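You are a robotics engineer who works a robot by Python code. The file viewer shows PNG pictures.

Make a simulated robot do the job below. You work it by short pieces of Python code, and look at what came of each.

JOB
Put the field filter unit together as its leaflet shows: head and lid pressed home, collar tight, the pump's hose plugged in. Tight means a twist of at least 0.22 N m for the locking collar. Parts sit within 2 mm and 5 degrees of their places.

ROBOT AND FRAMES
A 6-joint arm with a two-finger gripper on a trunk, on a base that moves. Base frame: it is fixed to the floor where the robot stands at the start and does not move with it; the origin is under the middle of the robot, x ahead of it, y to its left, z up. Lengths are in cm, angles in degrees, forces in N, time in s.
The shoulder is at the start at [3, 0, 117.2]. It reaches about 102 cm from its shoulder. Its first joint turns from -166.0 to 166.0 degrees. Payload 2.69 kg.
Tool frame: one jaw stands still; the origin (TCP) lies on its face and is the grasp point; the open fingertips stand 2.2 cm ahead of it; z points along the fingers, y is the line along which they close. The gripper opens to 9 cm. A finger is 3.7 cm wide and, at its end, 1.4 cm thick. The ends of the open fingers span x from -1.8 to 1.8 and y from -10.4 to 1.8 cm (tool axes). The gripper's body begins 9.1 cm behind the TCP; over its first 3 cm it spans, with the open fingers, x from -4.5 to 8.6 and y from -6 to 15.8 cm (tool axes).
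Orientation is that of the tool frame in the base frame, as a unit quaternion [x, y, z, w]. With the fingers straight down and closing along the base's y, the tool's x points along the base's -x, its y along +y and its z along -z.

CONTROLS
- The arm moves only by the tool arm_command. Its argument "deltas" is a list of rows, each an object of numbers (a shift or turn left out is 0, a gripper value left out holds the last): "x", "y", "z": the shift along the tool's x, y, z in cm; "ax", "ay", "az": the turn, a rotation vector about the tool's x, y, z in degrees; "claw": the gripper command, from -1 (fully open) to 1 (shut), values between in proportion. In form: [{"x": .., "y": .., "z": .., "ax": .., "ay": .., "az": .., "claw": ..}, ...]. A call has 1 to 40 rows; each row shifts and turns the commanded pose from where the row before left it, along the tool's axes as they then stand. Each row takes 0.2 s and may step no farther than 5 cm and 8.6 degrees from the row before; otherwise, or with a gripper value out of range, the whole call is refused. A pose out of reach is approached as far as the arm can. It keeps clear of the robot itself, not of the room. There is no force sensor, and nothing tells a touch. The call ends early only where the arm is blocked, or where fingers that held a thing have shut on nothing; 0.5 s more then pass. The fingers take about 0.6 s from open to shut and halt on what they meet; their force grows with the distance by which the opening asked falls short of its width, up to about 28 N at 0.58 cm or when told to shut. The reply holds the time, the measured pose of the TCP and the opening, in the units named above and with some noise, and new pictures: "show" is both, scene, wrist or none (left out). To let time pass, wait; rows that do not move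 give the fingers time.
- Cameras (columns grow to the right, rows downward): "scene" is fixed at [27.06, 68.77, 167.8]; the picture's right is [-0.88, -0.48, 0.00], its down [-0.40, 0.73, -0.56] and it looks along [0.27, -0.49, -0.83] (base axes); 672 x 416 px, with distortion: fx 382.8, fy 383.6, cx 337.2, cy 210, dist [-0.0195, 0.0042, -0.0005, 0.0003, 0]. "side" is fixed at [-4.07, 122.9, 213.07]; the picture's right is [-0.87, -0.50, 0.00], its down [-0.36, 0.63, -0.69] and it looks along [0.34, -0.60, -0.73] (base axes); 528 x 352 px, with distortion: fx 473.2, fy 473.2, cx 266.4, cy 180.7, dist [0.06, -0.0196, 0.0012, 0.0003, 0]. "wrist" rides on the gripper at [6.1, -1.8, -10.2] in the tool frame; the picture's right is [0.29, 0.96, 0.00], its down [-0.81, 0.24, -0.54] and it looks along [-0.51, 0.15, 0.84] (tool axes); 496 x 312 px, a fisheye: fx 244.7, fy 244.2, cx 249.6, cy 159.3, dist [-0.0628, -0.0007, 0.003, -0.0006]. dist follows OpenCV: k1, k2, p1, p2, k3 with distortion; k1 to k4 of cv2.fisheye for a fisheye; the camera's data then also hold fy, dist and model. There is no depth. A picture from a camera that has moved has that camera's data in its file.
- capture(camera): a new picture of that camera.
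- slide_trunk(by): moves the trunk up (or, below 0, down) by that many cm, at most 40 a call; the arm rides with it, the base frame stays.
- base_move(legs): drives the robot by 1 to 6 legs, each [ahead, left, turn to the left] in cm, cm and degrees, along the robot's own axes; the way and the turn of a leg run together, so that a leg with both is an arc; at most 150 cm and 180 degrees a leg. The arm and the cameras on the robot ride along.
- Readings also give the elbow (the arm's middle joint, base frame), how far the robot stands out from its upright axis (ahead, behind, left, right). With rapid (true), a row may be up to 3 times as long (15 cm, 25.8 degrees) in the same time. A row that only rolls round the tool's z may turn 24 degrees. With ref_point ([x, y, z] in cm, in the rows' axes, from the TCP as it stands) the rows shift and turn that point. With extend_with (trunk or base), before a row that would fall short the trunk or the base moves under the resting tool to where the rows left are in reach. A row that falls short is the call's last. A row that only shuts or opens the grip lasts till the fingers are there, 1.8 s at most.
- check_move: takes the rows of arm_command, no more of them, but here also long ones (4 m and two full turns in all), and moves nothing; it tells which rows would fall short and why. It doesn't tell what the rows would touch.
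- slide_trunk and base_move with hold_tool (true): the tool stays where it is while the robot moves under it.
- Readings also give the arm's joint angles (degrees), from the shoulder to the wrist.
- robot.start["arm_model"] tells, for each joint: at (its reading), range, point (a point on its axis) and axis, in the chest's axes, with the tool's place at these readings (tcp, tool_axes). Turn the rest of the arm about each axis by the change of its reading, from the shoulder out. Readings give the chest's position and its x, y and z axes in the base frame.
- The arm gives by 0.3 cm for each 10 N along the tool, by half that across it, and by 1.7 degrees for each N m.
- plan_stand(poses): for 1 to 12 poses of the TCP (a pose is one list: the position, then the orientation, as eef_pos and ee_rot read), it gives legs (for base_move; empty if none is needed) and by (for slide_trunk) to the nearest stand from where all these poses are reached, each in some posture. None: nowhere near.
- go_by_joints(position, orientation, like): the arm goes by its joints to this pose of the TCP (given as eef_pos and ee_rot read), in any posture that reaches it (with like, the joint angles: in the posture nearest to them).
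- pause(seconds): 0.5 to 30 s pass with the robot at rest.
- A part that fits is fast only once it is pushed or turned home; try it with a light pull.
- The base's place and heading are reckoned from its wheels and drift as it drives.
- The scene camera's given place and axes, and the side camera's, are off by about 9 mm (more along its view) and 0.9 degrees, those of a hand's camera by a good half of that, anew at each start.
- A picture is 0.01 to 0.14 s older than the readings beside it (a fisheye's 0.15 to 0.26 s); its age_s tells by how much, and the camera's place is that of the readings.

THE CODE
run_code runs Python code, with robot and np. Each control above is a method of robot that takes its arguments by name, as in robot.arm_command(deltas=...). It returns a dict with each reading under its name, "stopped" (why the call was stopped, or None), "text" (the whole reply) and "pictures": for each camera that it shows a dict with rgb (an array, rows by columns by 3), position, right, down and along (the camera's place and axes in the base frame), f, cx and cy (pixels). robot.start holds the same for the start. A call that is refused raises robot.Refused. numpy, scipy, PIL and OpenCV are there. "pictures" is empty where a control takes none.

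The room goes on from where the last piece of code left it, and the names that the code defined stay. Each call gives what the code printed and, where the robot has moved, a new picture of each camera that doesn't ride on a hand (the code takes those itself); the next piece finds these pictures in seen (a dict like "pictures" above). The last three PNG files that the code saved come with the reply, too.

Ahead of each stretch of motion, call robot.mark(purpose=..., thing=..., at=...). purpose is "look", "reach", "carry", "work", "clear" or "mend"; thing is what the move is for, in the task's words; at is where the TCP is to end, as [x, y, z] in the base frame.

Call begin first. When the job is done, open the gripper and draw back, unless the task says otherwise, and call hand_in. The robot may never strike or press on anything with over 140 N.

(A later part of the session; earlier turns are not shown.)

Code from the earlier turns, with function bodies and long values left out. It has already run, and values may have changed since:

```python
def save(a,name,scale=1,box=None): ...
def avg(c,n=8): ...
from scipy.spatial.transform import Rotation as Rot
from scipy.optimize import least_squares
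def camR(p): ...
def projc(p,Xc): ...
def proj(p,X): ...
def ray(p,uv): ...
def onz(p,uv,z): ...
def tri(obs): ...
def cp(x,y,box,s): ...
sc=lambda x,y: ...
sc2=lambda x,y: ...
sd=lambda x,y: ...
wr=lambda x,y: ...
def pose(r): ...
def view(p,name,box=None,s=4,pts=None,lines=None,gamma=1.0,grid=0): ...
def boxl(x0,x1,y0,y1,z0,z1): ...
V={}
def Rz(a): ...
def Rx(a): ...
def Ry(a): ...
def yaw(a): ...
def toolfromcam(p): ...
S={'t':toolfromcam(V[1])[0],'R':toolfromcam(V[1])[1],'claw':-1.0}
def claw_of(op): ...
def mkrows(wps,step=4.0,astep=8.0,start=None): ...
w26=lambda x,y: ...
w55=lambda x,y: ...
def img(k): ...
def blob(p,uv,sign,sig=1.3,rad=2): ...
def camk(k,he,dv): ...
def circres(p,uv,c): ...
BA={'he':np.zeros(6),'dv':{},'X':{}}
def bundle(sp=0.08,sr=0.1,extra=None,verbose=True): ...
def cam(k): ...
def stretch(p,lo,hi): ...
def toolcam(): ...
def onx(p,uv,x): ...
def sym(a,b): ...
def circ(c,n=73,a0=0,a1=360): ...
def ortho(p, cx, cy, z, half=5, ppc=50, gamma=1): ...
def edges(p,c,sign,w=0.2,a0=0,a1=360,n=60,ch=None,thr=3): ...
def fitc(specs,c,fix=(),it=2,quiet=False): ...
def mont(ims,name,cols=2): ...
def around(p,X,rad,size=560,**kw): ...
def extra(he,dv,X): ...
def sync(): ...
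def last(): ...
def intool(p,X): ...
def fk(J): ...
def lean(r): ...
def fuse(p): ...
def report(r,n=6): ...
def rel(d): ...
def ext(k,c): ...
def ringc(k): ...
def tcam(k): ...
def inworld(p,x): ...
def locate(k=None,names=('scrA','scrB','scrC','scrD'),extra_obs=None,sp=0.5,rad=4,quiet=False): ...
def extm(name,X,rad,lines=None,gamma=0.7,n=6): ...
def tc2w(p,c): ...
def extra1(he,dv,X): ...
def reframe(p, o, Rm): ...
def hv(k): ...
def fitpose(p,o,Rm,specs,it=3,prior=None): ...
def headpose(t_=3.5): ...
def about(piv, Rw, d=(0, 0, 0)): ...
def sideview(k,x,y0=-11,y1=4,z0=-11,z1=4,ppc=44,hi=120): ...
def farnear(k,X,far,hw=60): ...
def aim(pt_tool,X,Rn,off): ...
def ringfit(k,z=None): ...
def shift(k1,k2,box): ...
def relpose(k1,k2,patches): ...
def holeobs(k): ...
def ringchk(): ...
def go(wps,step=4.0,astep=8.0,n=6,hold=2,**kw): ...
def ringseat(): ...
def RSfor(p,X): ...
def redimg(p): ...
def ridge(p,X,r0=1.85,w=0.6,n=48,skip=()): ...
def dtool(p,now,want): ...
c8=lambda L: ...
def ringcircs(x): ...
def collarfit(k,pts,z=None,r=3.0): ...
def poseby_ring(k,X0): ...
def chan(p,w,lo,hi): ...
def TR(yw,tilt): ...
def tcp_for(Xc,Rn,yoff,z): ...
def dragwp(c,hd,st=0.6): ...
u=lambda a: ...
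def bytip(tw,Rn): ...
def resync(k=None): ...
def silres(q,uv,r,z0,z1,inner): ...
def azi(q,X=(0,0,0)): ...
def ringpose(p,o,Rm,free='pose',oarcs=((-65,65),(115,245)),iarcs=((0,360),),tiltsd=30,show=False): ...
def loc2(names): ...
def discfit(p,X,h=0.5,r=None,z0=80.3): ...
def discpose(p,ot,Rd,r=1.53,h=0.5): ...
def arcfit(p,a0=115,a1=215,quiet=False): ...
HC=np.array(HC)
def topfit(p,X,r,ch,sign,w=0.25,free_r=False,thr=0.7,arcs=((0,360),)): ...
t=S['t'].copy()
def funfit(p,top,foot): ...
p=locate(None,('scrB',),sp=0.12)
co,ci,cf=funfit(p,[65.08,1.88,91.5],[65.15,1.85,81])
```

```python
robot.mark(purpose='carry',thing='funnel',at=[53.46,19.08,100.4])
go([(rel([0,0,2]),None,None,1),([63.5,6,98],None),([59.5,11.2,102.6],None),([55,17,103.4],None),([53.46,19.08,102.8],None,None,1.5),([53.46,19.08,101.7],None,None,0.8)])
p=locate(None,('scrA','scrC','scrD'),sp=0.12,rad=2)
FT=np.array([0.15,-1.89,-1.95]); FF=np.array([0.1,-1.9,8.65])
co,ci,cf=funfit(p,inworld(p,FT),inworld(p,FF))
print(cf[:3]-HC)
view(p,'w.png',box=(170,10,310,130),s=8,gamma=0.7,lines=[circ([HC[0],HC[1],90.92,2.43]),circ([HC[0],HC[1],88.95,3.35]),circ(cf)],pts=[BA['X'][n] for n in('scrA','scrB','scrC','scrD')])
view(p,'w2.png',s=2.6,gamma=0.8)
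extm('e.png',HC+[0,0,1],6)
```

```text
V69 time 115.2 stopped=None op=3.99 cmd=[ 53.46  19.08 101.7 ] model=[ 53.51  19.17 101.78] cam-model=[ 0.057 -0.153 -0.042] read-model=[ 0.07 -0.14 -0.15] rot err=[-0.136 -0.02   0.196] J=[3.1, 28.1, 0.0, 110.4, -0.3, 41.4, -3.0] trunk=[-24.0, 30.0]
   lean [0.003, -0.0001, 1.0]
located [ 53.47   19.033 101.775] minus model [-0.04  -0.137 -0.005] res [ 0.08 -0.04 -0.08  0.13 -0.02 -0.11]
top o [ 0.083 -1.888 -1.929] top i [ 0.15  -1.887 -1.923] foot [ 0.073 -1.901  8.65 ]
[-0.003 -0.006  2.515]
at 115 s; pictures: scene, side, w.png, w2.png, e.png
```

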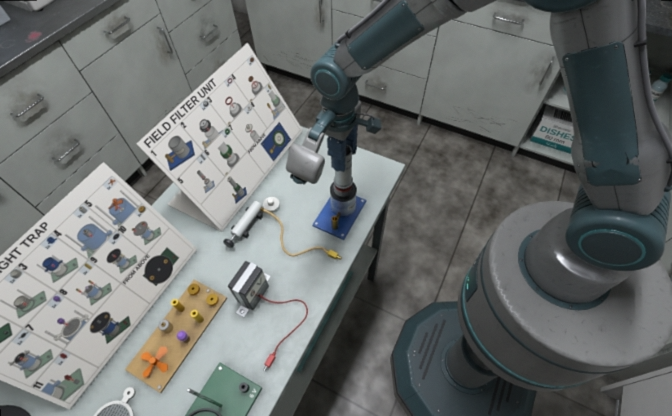

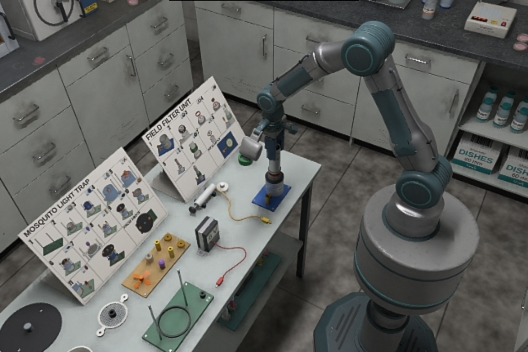

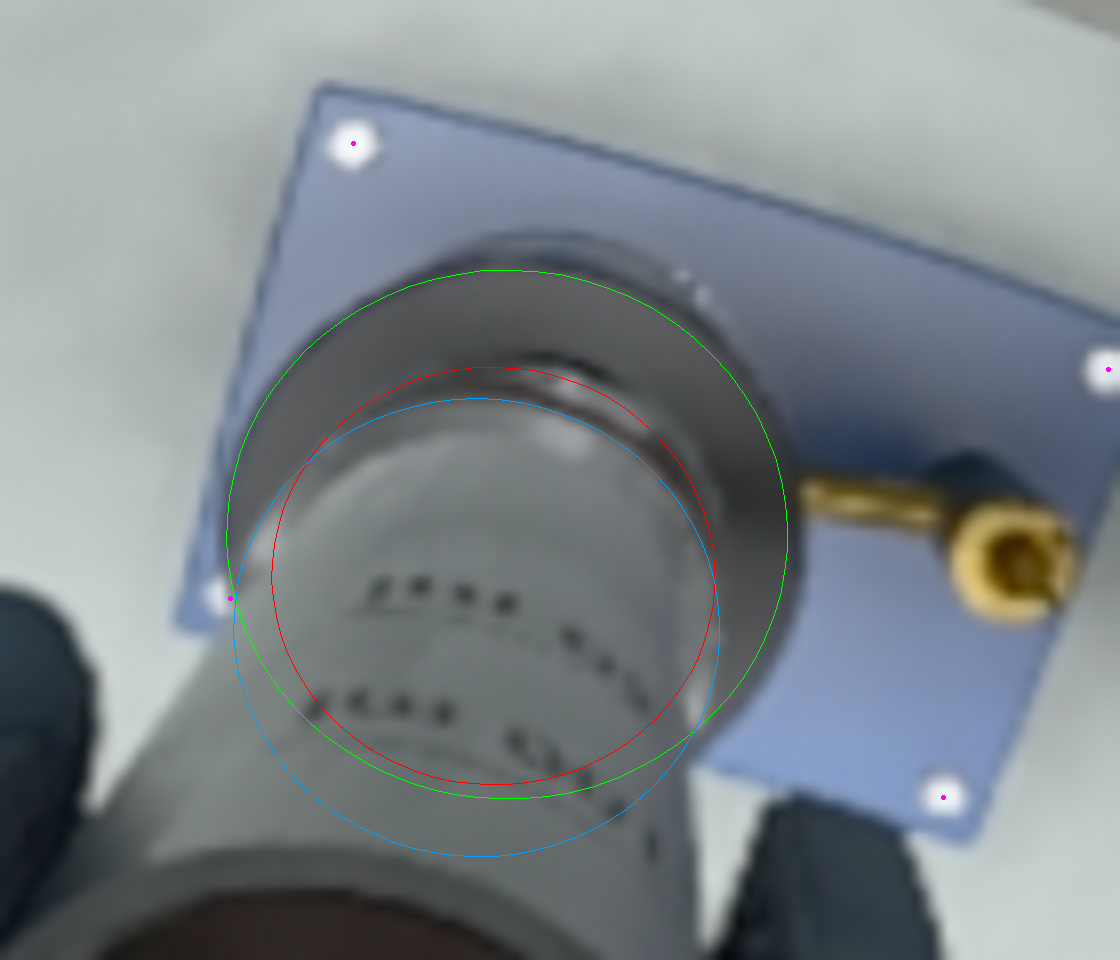

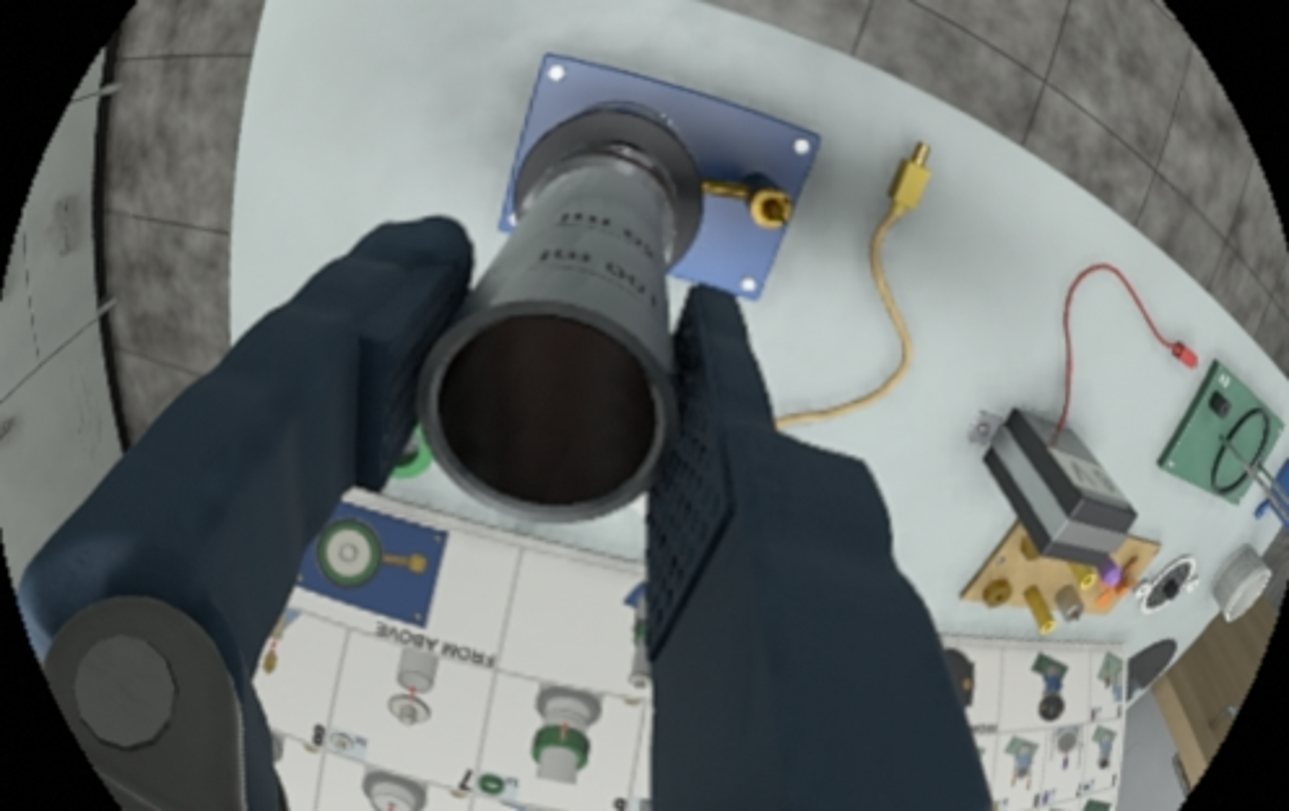

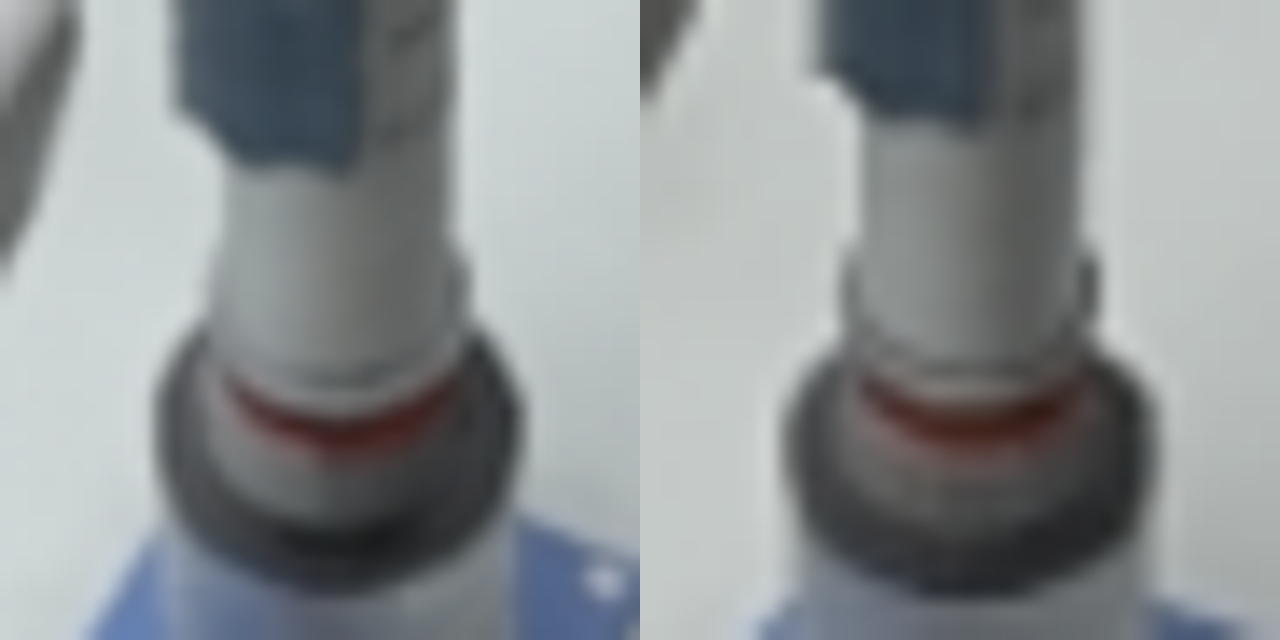

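```python
def flangefit(p,a0=50,a1=255,quiet=False):
    e=edges(p,[HC[0],HC[1],88.6,3.4],1,0.3,a0,a1,n=70,ch=(-1,0,1),thr=0.8)
    g=lambda x:silres(reframe(p,np.array([x[0],x[1],88.4]),np.eye(3)),e,x[2],0,0.55,False)
    s=least_squares(g,[HC[0],HC[1],3.38],loss='cauchy',f_scale=0.3)
    if not quiet: print('flange-HC',s.x[:2]-HC[:2],'r',s.x[2].round(3),len(e),np.median(abs(s.fun)).round(2))
    return s.x
p=cam(69)
flangefit(p); flangefit(cam(55),70,250); flangefit(cam(65),70,230)
holeobs(55); c=fitc([(cam(55),dict(sign=1,w=0.25,n=30))],[*HC,0.385],fix=(2,))
cb=fitc([(p,dict(sign=-1,w=0.15,a0=110,a1=175,n=30))],[HC[0],HC[1],90.92,2.43],fix=(2,3)); print(cb[:2]-HC[:2])
for a0,a1 in ((75,260),(100,240)):
    cf=fitc([(p,dict(sign=-1,w=0.15,a0=a0,a1=a1))],[*inworld(p,FF),2.41],fix=(2,)); print(cf[:2]-HC[:2],intool(p,cf[:3]))
```

```text
flange-HC [0.02  0.089] r 3.492 60 0.14
flange-HC [0.099 0.01 ] r 3.521 64 0.15
flange-HC [0.132 0.079] r 3.521 58 0.12
[53.407 17.127 90.615  0.387] n [30] med res 0.15
[53.263 16.897 90.92   2.43 ] n [19] med res 0.18
[-0.144 -0.217]
[53.385 17.112 93.13   2.395] n [57] med res 0.2
[-0.023 -0.003] [ 0.093 -1.897  8.65 ]
[53.407 17.088 93.13   2.415] n [60] med res 0.2
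[-0.    -0.026] [ 0.07  -1.921  8.65 ]
at 115 s; pictures: none, as the robot has not moved
```

```python
go([([53.46,19.18,101.0],None,None,0.4),([53.46,19.18,100.4],None,None,0.2)])
p=locate(None,('scrA','scrC','scrD'),sp=0.12,rad=2)
co,ci,cf=funfit(p,inworld(p,FT),inworld(p,FF))
print(cf[:3]-HC); flangefit(p)
view(p,'w.png',box=(170,10,310,130),s=8,gamma=0.7)
extm('e.png',HC+[0,0,1],6)
```

```text
V70 time 116.6 stopped=None op=3.99 cmd=[ 53.46  19.18 100.4 ] model=[ 53.49   19.28  100.491] cam-model=[-0.072 -0.165  0.061] read-model=[ 0.06  -0.25   0.019] rot err=[-0.048  0.251  0.218] J=[3.1, 29.3, 0.0, 110.7, -0.1, 40.0, -3.1] trunk=[-24.0, 30.0]
   lean [0.0028, 0.0, 1.0]
located [ 53.517  19.069 100.598] minus model [ 0.027 -0.211  0.108] res [-0.01 -0.07  0.01  0.07 -0.04  0.01]
top o [ 0.07  -1.893 -1.904] top i [ 0.199 -1.891 -1.95 ] foot [ 0.16  -1.711  8.65 ]
[-0.08   0.228  1.337]
flange-HC [0.053 0.079] r 3.491 56 0.21
at 117 s; pictures: scene, side, w.png, e.png
```

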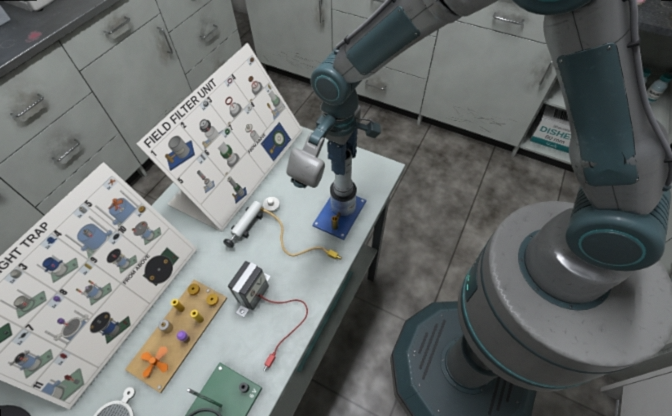

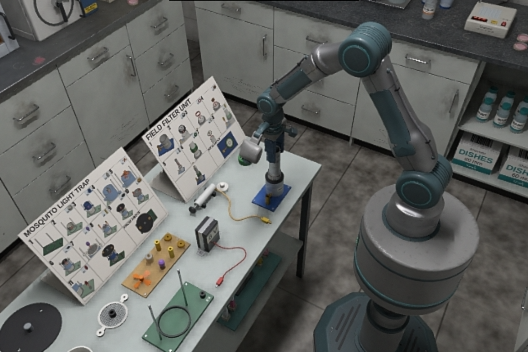

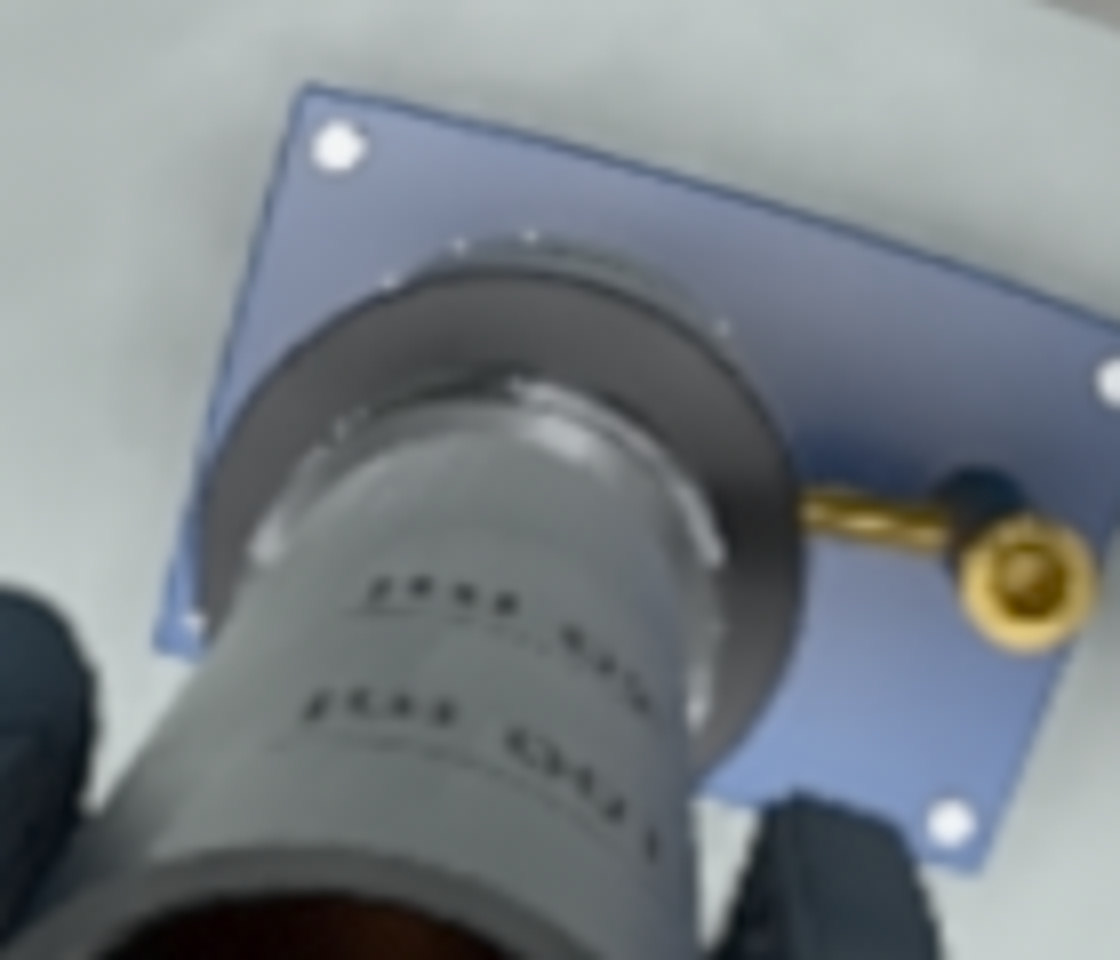

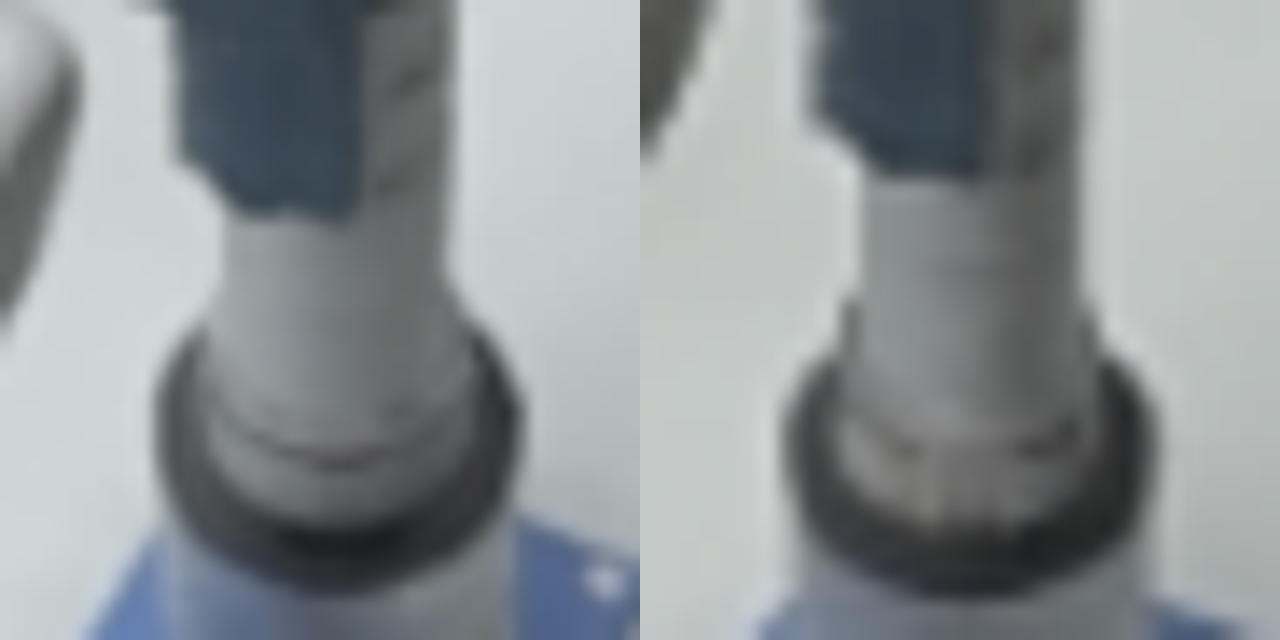

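```python
print(inworld(p,[0.08,-1.9,8.65])-HC)
go([([53.46,19.22,100.1],None,None,0.15)])
p=locate(None,('scrA','scrC','scrD'),sp=0.12,rad=2)
co,ci,cf=funfit(p,inworld(p,FT),inworld(p,FF))
print(inworld(p,[0.08,-1.9,8.65])-HC); flangefit(p)
view(p,'w.png',box=(170,10,310,130),s=8,gamma=0.7)
extm('e.png',HC+[0,0,1],6)
```

```text
[0.001 0.04  1.337]
V71 time 117.7 stopped=None op=3.99 cmd=[ 53.46  19.22 100.1 ] model=[ 53.48   19.3   100.195] cam-model=[-0.074 -0.12   0.167] read-model=[-0.02  -0.26   0.025] rot err=[-0.278 -0.01   0.186] J=[2.9, 29.4, 0.0, 111.0, -0.4, 39.4, -2.7] trunk=[-24.0, 30.0]
   lean [0.0027, -0.0002, 1.0]
located [ 53.452  19.123 100.348] minus model [-0.028 -0.177  0.152] res [-0.05 -0.06  0.09  0.05 -0.07  0.01]
top o [ 0.079 -1.894 -1.923] top i [ 0.204 -1.897 -1.962] foot [ 0.054 -1.835  8.65 ]
[-0.026  0.059  1.093]
flange-HC [0.07  0.051] r 3.489 65 0.13
at 118 s; pictures: scene, side, w.png, e.png
```

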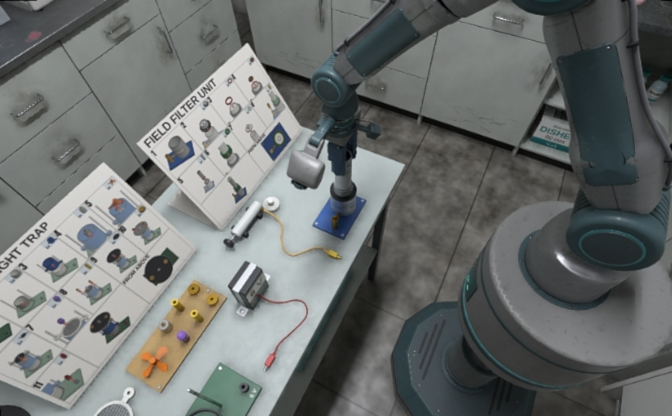

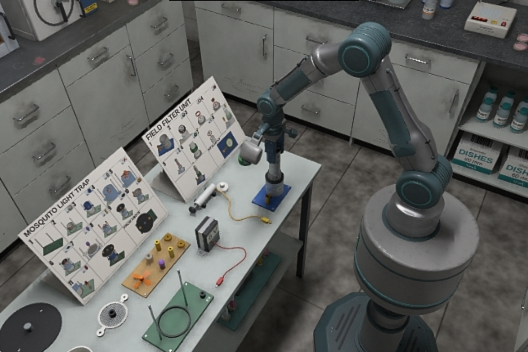

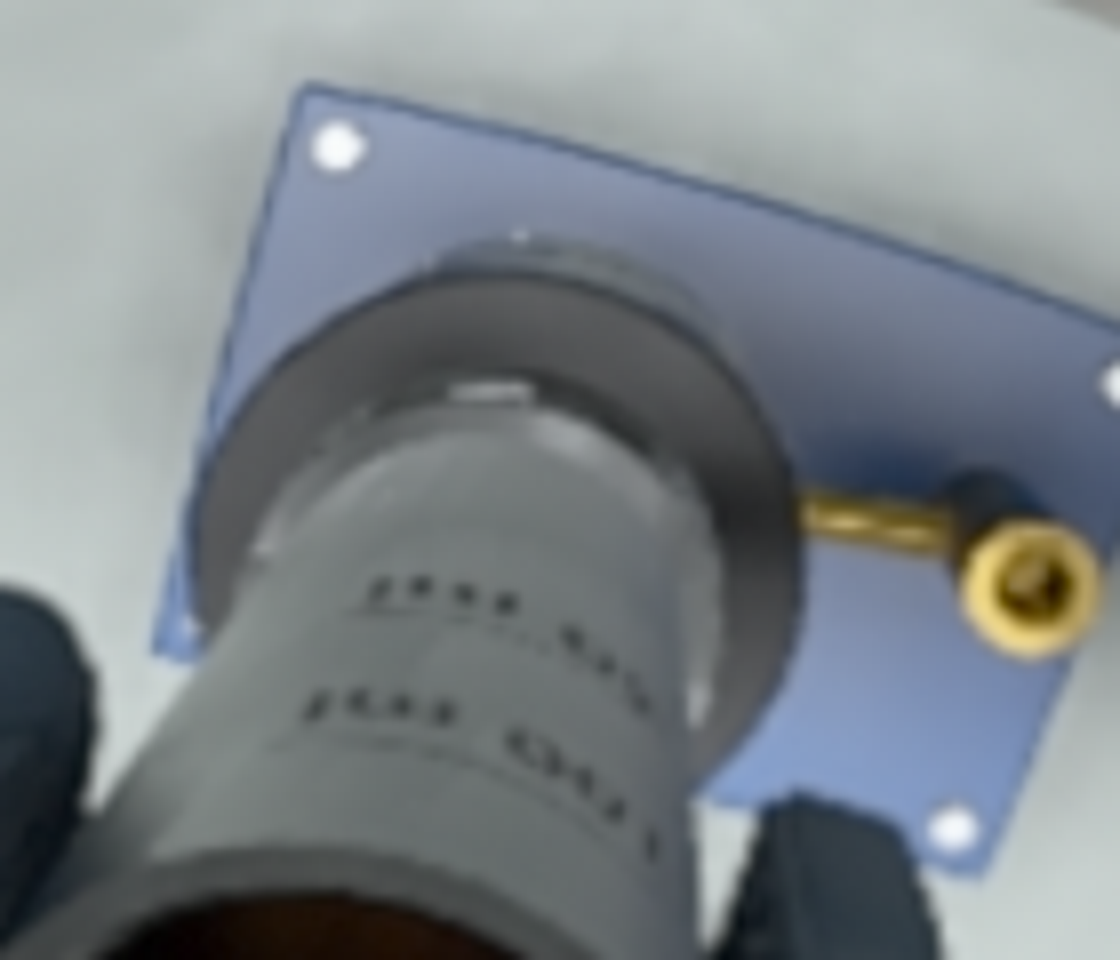

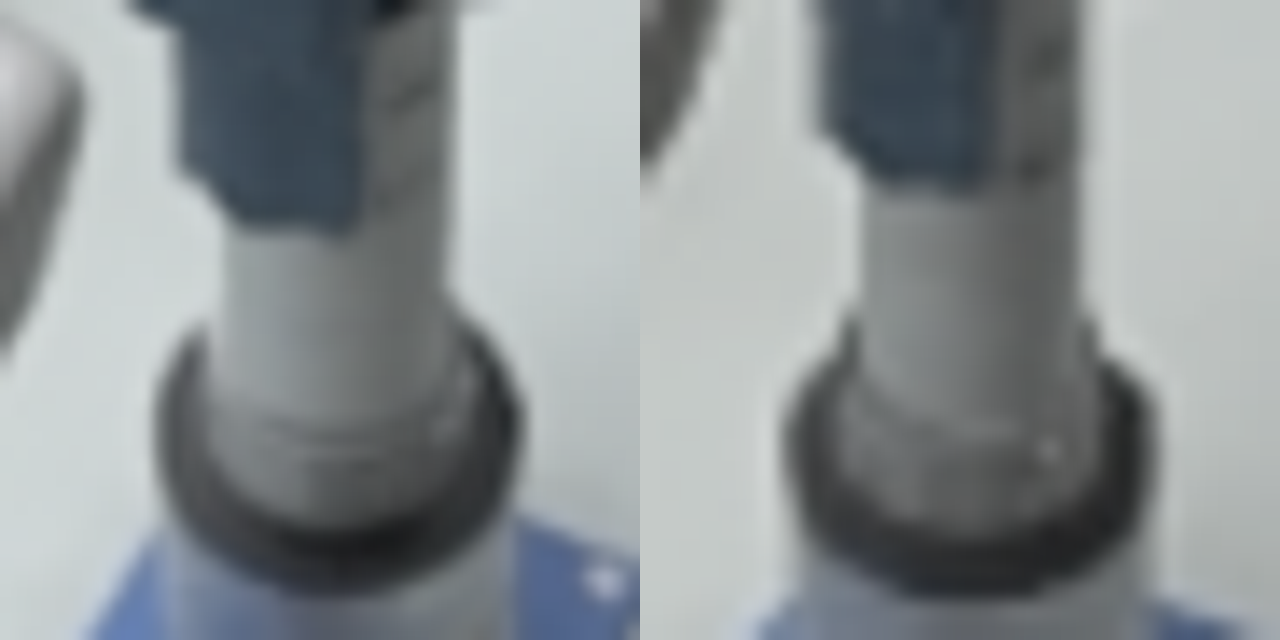

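```python
robot.mark(purpose='clear',thing='funnel',at=[53.46,20.0,106.5])
t=S['t'].copy()
go([(t+[0,0.05,0],None,3.95),(t+[0,0.1,0],None,None),(t+[0,0.15,0],None,4.4),(t+[0,0.15,0],None,None),(t+[0,0.25,0],None,5.8),(t+[0,0.4,0],None,None),(t+[0,0.8,0.3],None,None)],hold=2)
p=locate(None,('scrA','scrC','scrD'),sp=0.12,rad=2)
co,ci,cf=funfit(p,[HC[0],HC[1]+0.05,102.3],[HC[0],HC[1]+0.05,91.7])
print(co[:3]-HC,ci[:3]-HC,cf[:3]-HC); flangefit(p)
view(p,'w.png',box=(130,10,310,210),s=5,gamma=0.7)
```

```text
V72 time 119.9 stopped=None op=5.75 cmd=[ 53.46  20.02 100.4 ] model=[ 53.51  20.11 100.48] cam-model=[-0.003 -0.084  0.058] read-model=[-0.13 -0.19 -0.12] rot err=[-0.234  0.044  0.17 ] J=[2.0, 29.2, 0.0, 111.0, -0.3, 39.6, -2.0] trunk=[-24.0, 30.0]
   lean [0.003, -0.0001, 1.0]
located [ 53.51   19.958 100.501] minus model [-0.    -0.152  0.021] res [ 0.07 -0.03  0.03  0.16 -0.12 -0.14]
top o [ 0.119 -2.689 -1.745] top i [ 0.283 -2.675 -2.069] foot [ 0.104 -2.619  8.813]
[-0.009  0.163 11.643] [-0.172  0.178 11.967] [0.005 0.184 1.085]
flange-HC [0.084 0.049] r 3.487 65 0.13
at 120 s; pictures: scene, side, w.png
```

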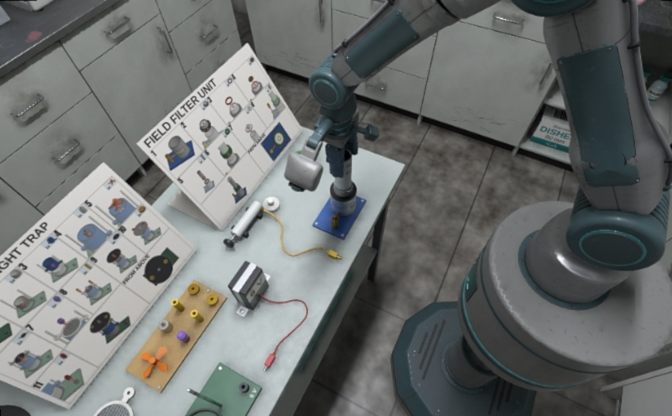

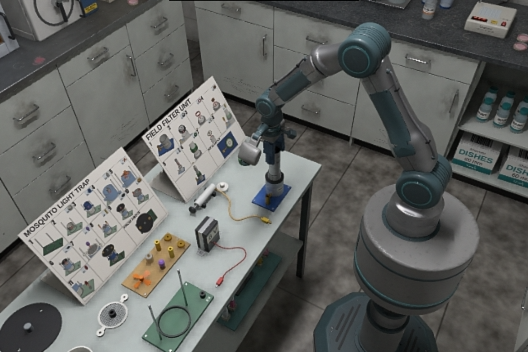

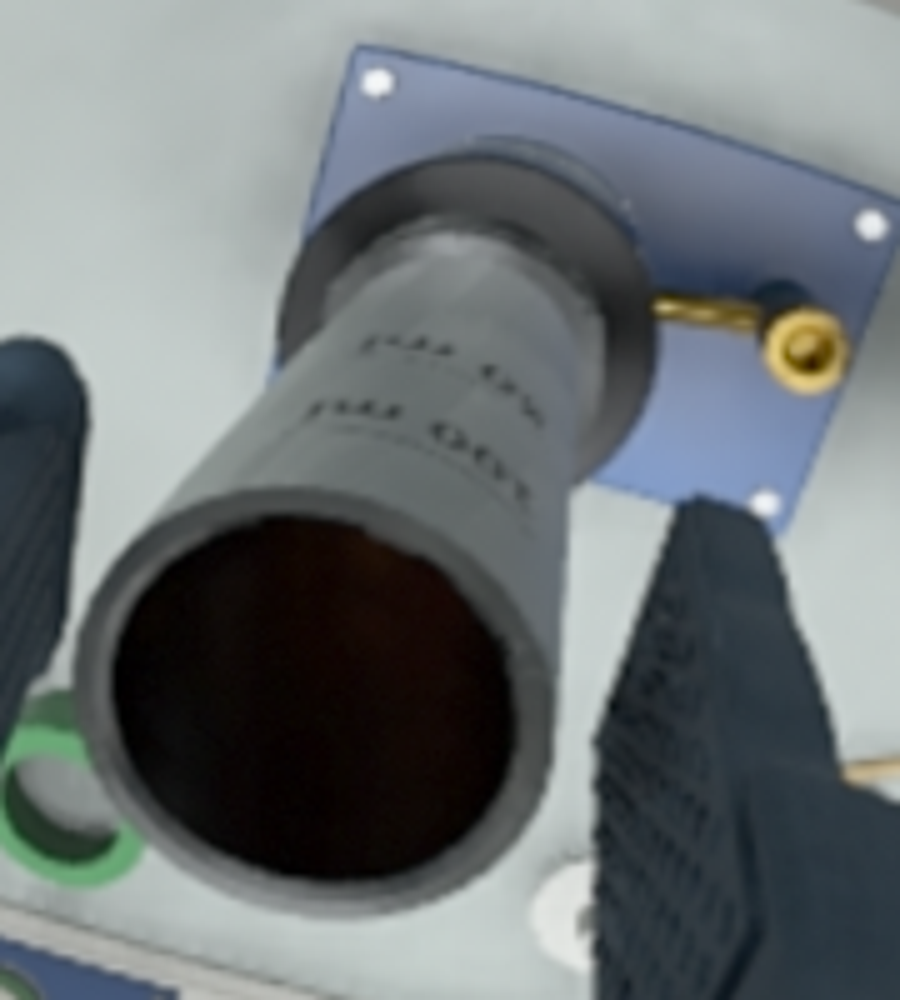

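```python
import pprint
pprint.pprint(robot.start['arm_model'])
r=V[72]['r']; print({k:v for k,v in r.items() if k not in('pictures','text')})
```

```text
{'at': [9.59, 29.18, 0.0, 89.83, 0.02, 60.87, -9.6],
 'axis': [[0.0032, -0.0005, -1.0],
          [0.1666, 0.986, 0.0001],
          [0.0, 0.0, 0.0],
          [0.1666, 0.986, 0.0001],
          [0.8639, -0.146, -0.482],
          [0.1668, 0.986, 0.0003],
          [0.0055, -0.0006, -1.0]],
 'point': [[2.68, 0.05, -17.24],
           [2.62, 0.06, 0.08],
           [8.44, -0.93, 10.72],
           [25.42, -3.8, 33.64],
           [37.65, -5.86, 31.33],
           [59.64, -9.58, 19.05],
           [59.68, -9.58, 12.05]],
 'range': [[-164.0, 164.0],
           [-84.0, 118.0],
           [0.0, 0.0],
           [2.0, 147.0],
           [-164.0, 164.0],
           [-115.0, 115.0],
           [-172.0, 172.0]],
 'slides': [False, False, False, False, False, False, False],
 'tcp': [59.77, -9.59, -4.75],
 'tool_axes': [[-1.0, -0.0001, -0.0055],
               [-0.0001, 1.0, -0.0006],
               [0.0055, -0.0006, -1.0]]}
{'stopped': None, 'time_s': 119.9, 'eef_pos': [53.38, 19.92, 100.36], 'ee_rot': [-0.002, 1.0, -0.001, 0.0], 'opening': 5.75, 'joint angles': [2.0, 29.2, 0.0, 111.0, -0.3, 39.6, -2.0], 'elbow': [25.89, 20.8, 150.68], "joints allow a turn about the tool's z of": [170.0, -170.0], 'trunk travel left (down, up)': [-24.0, 30.0], 'robot x, y, heading': [-0.06, 22.42, -0.1], 'stands out': [58.9, 27.0, 27.0, 27.0], 'chest position': [0.29, 21.71, 117.17], 'chest axes': [[1.0, 0.0003, -0.003], [-0.0003, 1.0, 0.0001], [0.003, -0.0001, 1.0]]}
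at 120 s; pictures: none, as the robot has not moved
```

```python
AM=robot.start['arm_model']; CH=np.array(r['chest position']); CA=np.array(r['chest axes']).T
def fk(q,dz=0,pts=False):
    Rr=np.eye(3); tr=np.zeros(3); P_=[]
    for i in range(7):
        P_.append(CH+[0,0,dz]+CA@(Rr@np.array(AM['point'][i])+tr))
        if i==2: continue
        Ri=Rot.from_rotvec(np.array(AM['axis'][i])*(q[i]-AM['at'][i]),degrees=True).as_matrix(); pi=np.array(AM['point'][i])
        tr=tr+Rr@(pi-Ri@pi); Rr=Rr@Ri
    t_=CH+[0,0,dz]+CA@(Rr@np.array(AM['tcp'])+tr); R_=CA@Rr@np.array(AM['tool_axes']).T
    return (t_,R_,P_) if pts else (t_,R_)
print(fk(r['joint angles']))
def ik(t_,R_,q0,dz=0):
    idx=[0,1,3,4,5,6]
    def g(x):
        q=np.zeros(7); q[idx]=x; a,b=fk(q,dz); return np.r_[a-t_,Rot.from_matrix(b@R_.T).as_rotvec(degrees=True)*0.3]
    s=least_squares(g,np.array(q0,float)[idx]); q=np.zeros(7); q[idx]=s.x; return q,np.abs(s.fun).max()
RG=np.array(AM['range'])
def okq(q): return bool(np.all((q>=RG[:,0]-1e-6)&(q<=RG[:,1]+1e-6)))
def RO(az,th,up=True):
    # wrist lies at azimuth az from the TCP, hand tilted th from vertical; up: camera on upper side
    u=np.array([np.cos(np.radians(az)),np.sin(np.radians(az)),0]); s_,c_=np.sin(np.radians(th)),np.cos(np.radians(th))
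    z=-s_*u-np.array([0,0,c_]); x=(-c_*u+np.array([0,0,s_]))*(1 if up else -1); return np.c_[x,np.cross(z,x),z]
for up,th in ((True,58),(False,38)):
  for dz in (0,):
    print('up',up,'th',th,'dz',dz)
    q=[0,60,0,50,0,100,0 if up else 180]
    for az in range(0,-361,-20):
        Rn=RO(az,th,up); t_=np.array([HC[0],HC[1],92.3])+Rn@[0,3,0]
        q,e=ik(t_,Rn,q,dz); print(az,q.round(0),e.round(2),okq(q))
```

```text
(array([ 53.212,  19.942, 100.694]), array([[-1.   , -0.004,  0.004],
       [-0.004,  1.   , -0.004],
       [-0.004, -0.004, -1.   ]]))
up True th 58 dz 0
0 [  1.  72.   0.  59.  -1. 107.  -1.] 0.0 True
-20 [  7.  72.   0.  58.  11. 107.  10.] 0.0 True
-40 [ 13.  70.   0.  63.  23. 101.  20.] 0.0 True
-60 [18. 66.  0. 73. 35. 91. 26.] 0.0 True
-80 [23. 61.  0. 85. 46. 80. 29.] 0.0 True
-100 [27. 56.  0. 98. 61. 68. 27.] 0.0 True
-120 [ 29.  51.   0. 111.  81.  59.  20.] 0.0 True
-140 [ 28.  48.   0. 124. 107.  55.   9.] 0.0 True
-160 [ 24.  46.   0. 134. 136.  59.  -1.] 0.0 True
-180 [ 14.  46.   0. 141. 167.  65.  -2.] 0.0 False
-200 [  1.  46.   0. 142. 198.  66.   3.] 0.0 False
-220 [-10.  46.   0. 137. 229.  60.   3.] 0.0 False
-240 [-17.  47.   0. 128. 260.  57.  -5.] 0.0 False
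-260 [-18.  50.   0. 116. 287.  61. -16.] 0.0 False
-280 [-17.  54.   0. 103. 307.  70. -22.] 0.0 False
-300 [-14.  59.   0.  90. 322.  82. -22.] 0.0 False
-320 [ -9.  64.   0.  77. 334.  93. -19.] 0.0 False
-340 [ -4.  69.   0.  66. 346. 102. -11.] 0.0 False
-360 [  1.  72.   0.  59. 359. 107.  -1.] 0.0 False
up False th 38 dz 0
0 [  7.  58.   0.  77.  -4.  82. 175.] 0.0 False
-20 [ 11.  57.   0.  80.   6.  80. 186.] 0.0 False
-40 [ 15.  54.   0.  86.  15.  75. 196.] 0.0 False
-60 [ 19.  51.   0.  95.  26.  67. 204.] 0.0 False
-80 [ 21.  47.   0. 104.  39.  57. 209.] 0.0 False
-100 [ 22.  43.   0. 114.  55.  47. 211.] 0.0 False
-120 [ 21.  40.   0. 123.  77.  39. 207.] 0.0 False
-140 [ 18.  38.   0. 131. 108.  33. 198.] 0.0 False
-160 [ 11.  36.   0. 136. 143.  31. 188.] 0.0 False
-180 [  3.  36.   0. 136. 177.  31. 181.] 0.0 False
-200 [ -5.  37.   0. 133. 212.  29. 172.] 0.0 False
-220 [-10.  39.   0. 127. 248.  30. 158.] 0.0 False
-240 [-12.  42.   0. 118. 279.  36. 146.] 0.0 False
-260 [-11.  46.   0. 108. 301.  46. 142.] 0.0 False
-280 [ -9.  49.   0.  98. 316.  56. 143.] 0.0 False
-300 [ -6.  53.   0.  89. 327.  66. 148.] 0.0 False
-320 [ -2.  56.   0.  82. 337.  74. 155.] 0.0 False
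-340 [  2.  58.   0.  78. 346.  80. 165.] 0.0 False
-360 [  7.  58.   0.  77. 356.  82. 175.] 0.0 False
at 120 s; pictures: none, as the robot has not moved
```

```python
ims=[]
for k in (27,30,33,44,46,47,56,66,72):
    q=cam(k); ims.append(around(q,np.array([71.9,8.2,81.5]),5,size=420,gamma=0.8))
mont(ims,'m.png',cols=3)
view(cam(67),'w.png',box=(120,180,420,312),s=4)
```

```text
at 120 s; pictures: m.png, w.png
```

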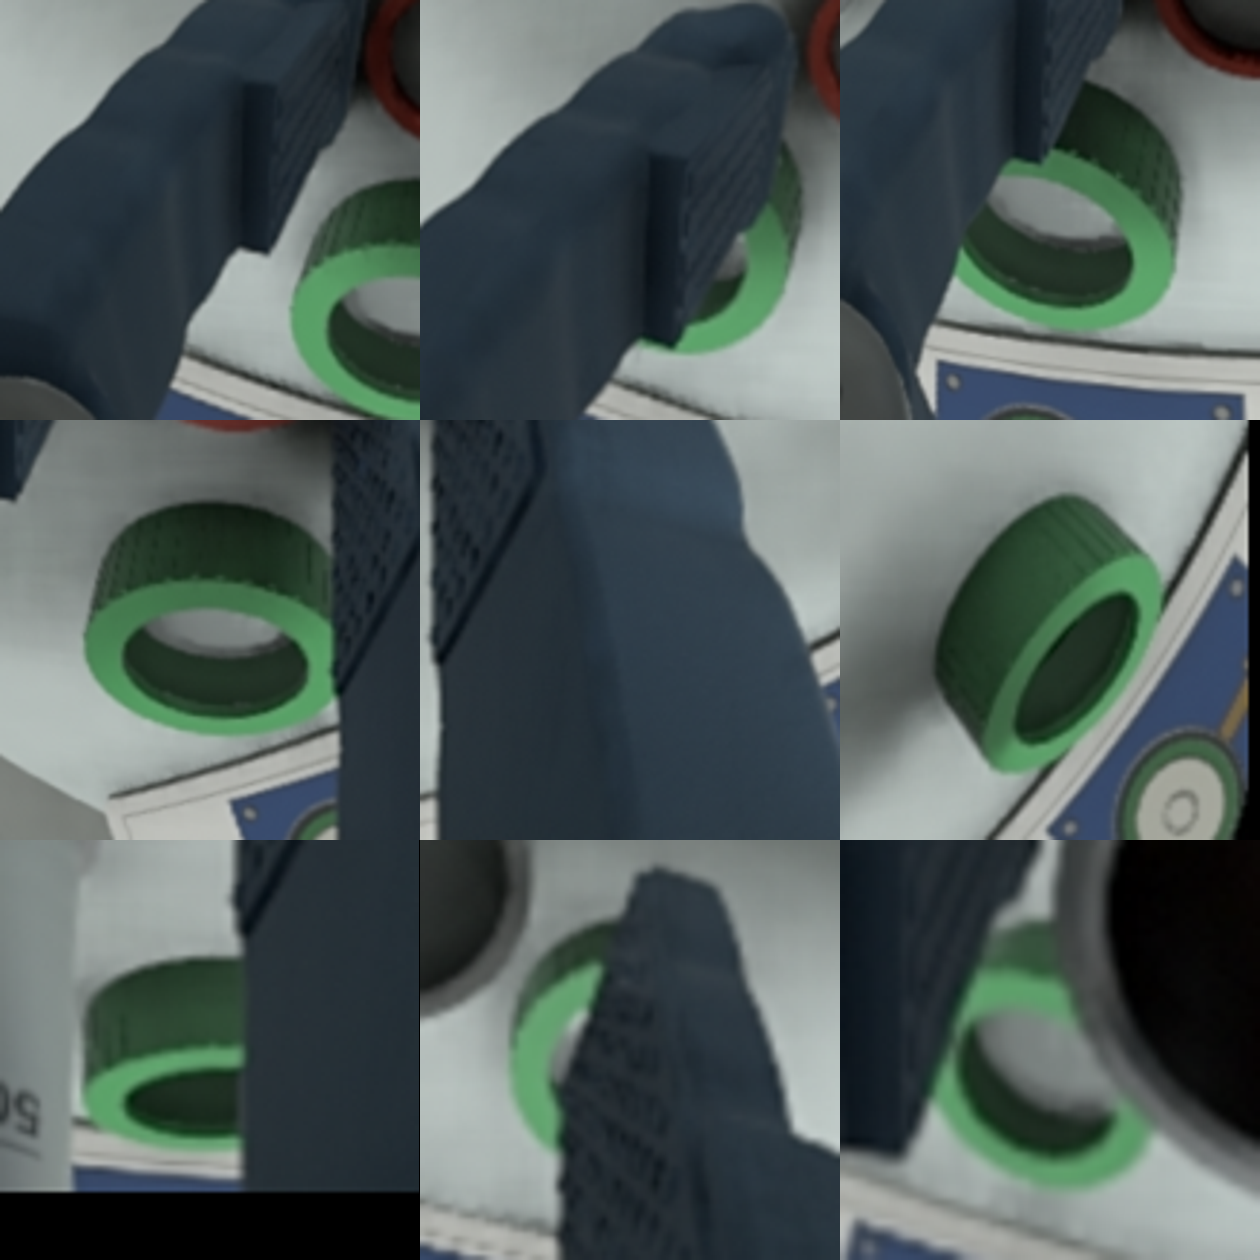

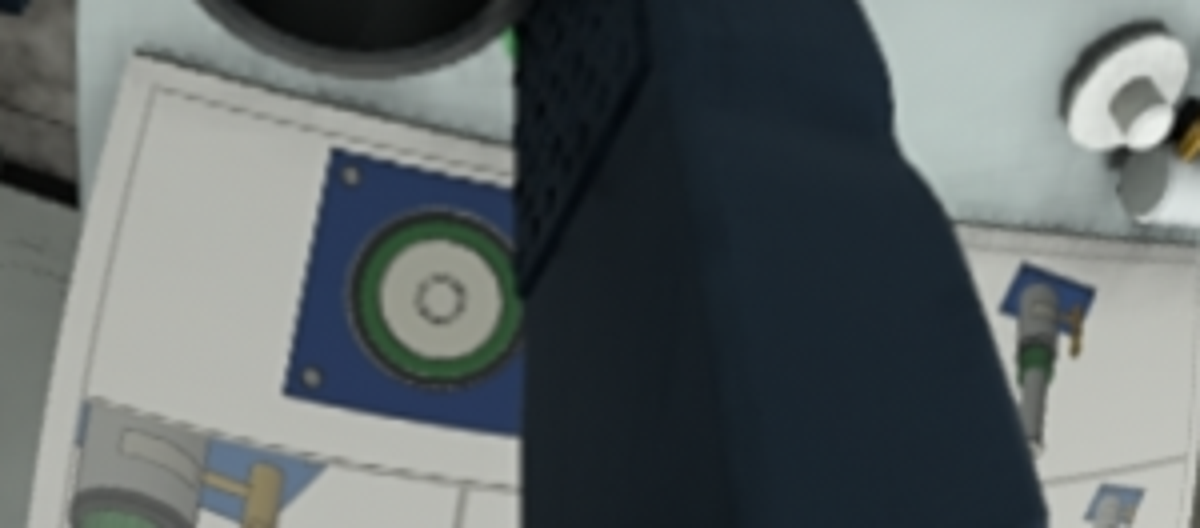

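```python
G=(-.5,1,-.5)
sp=lambda k,a0,a1,sg,ch=G,w=0.35:(cam(k),dict(sign=sg,w=w,a0=a0,a1=a1,n=40,ch=ch,thr=1.5))
co=fitc([sp(44,60,330,-1),sp(47,0,360,-1),sp(66,215,310,-1),sp(72,200,380,-1)],[71.9,8.2,82.6,3.0],it=3)
ci=fitc([sp(44,0,360,1),sp(47,0,360,1),sp(72,200,380,1)],[*co[:3],2.15],it=3)
for k,a0,a1 in ((44,60,330),(47,0,360),(72,200,380)):
    fitc([sp(k,a0,a1,-1)],co,fix=(2,)); fitc([sp(k,a0,a1,1)],[*co[:3],2.15],fix=(2,))
L=[circ(co),circ(ci),circ([co[0],co[1],80.3,co[3]])]
mont([around(cam(k),np.array([71.9,8.2,81.5]),5,size=620,gamma=0.8,lines=L) for k in (44,47,66,72)],'m.png')
```

```text
[71.971  8.236 82.554  2.995] n [39, 28, 40, 33] med res 0.6
[71.979  8.225 82.551  2.13 ] n [40, 31, 40] med res 0.31
[71.974  8.244 82.554  2.996] n [39] med res 0.04
[71.976  8.238 82.554  2.124] n [40] med res 0.17
[72.291  8.088 82.554  2.997] n [40] med res 0.13
[72.301  8.07  82.554  2.102] n [40] med res 0.14
[71.919  8.07  82.554  3.016] n [27] med res 0.12
[71.944  8.133 82.554  2.115] n [40] med res 0.19
at 120 s; pictures: m.png
```

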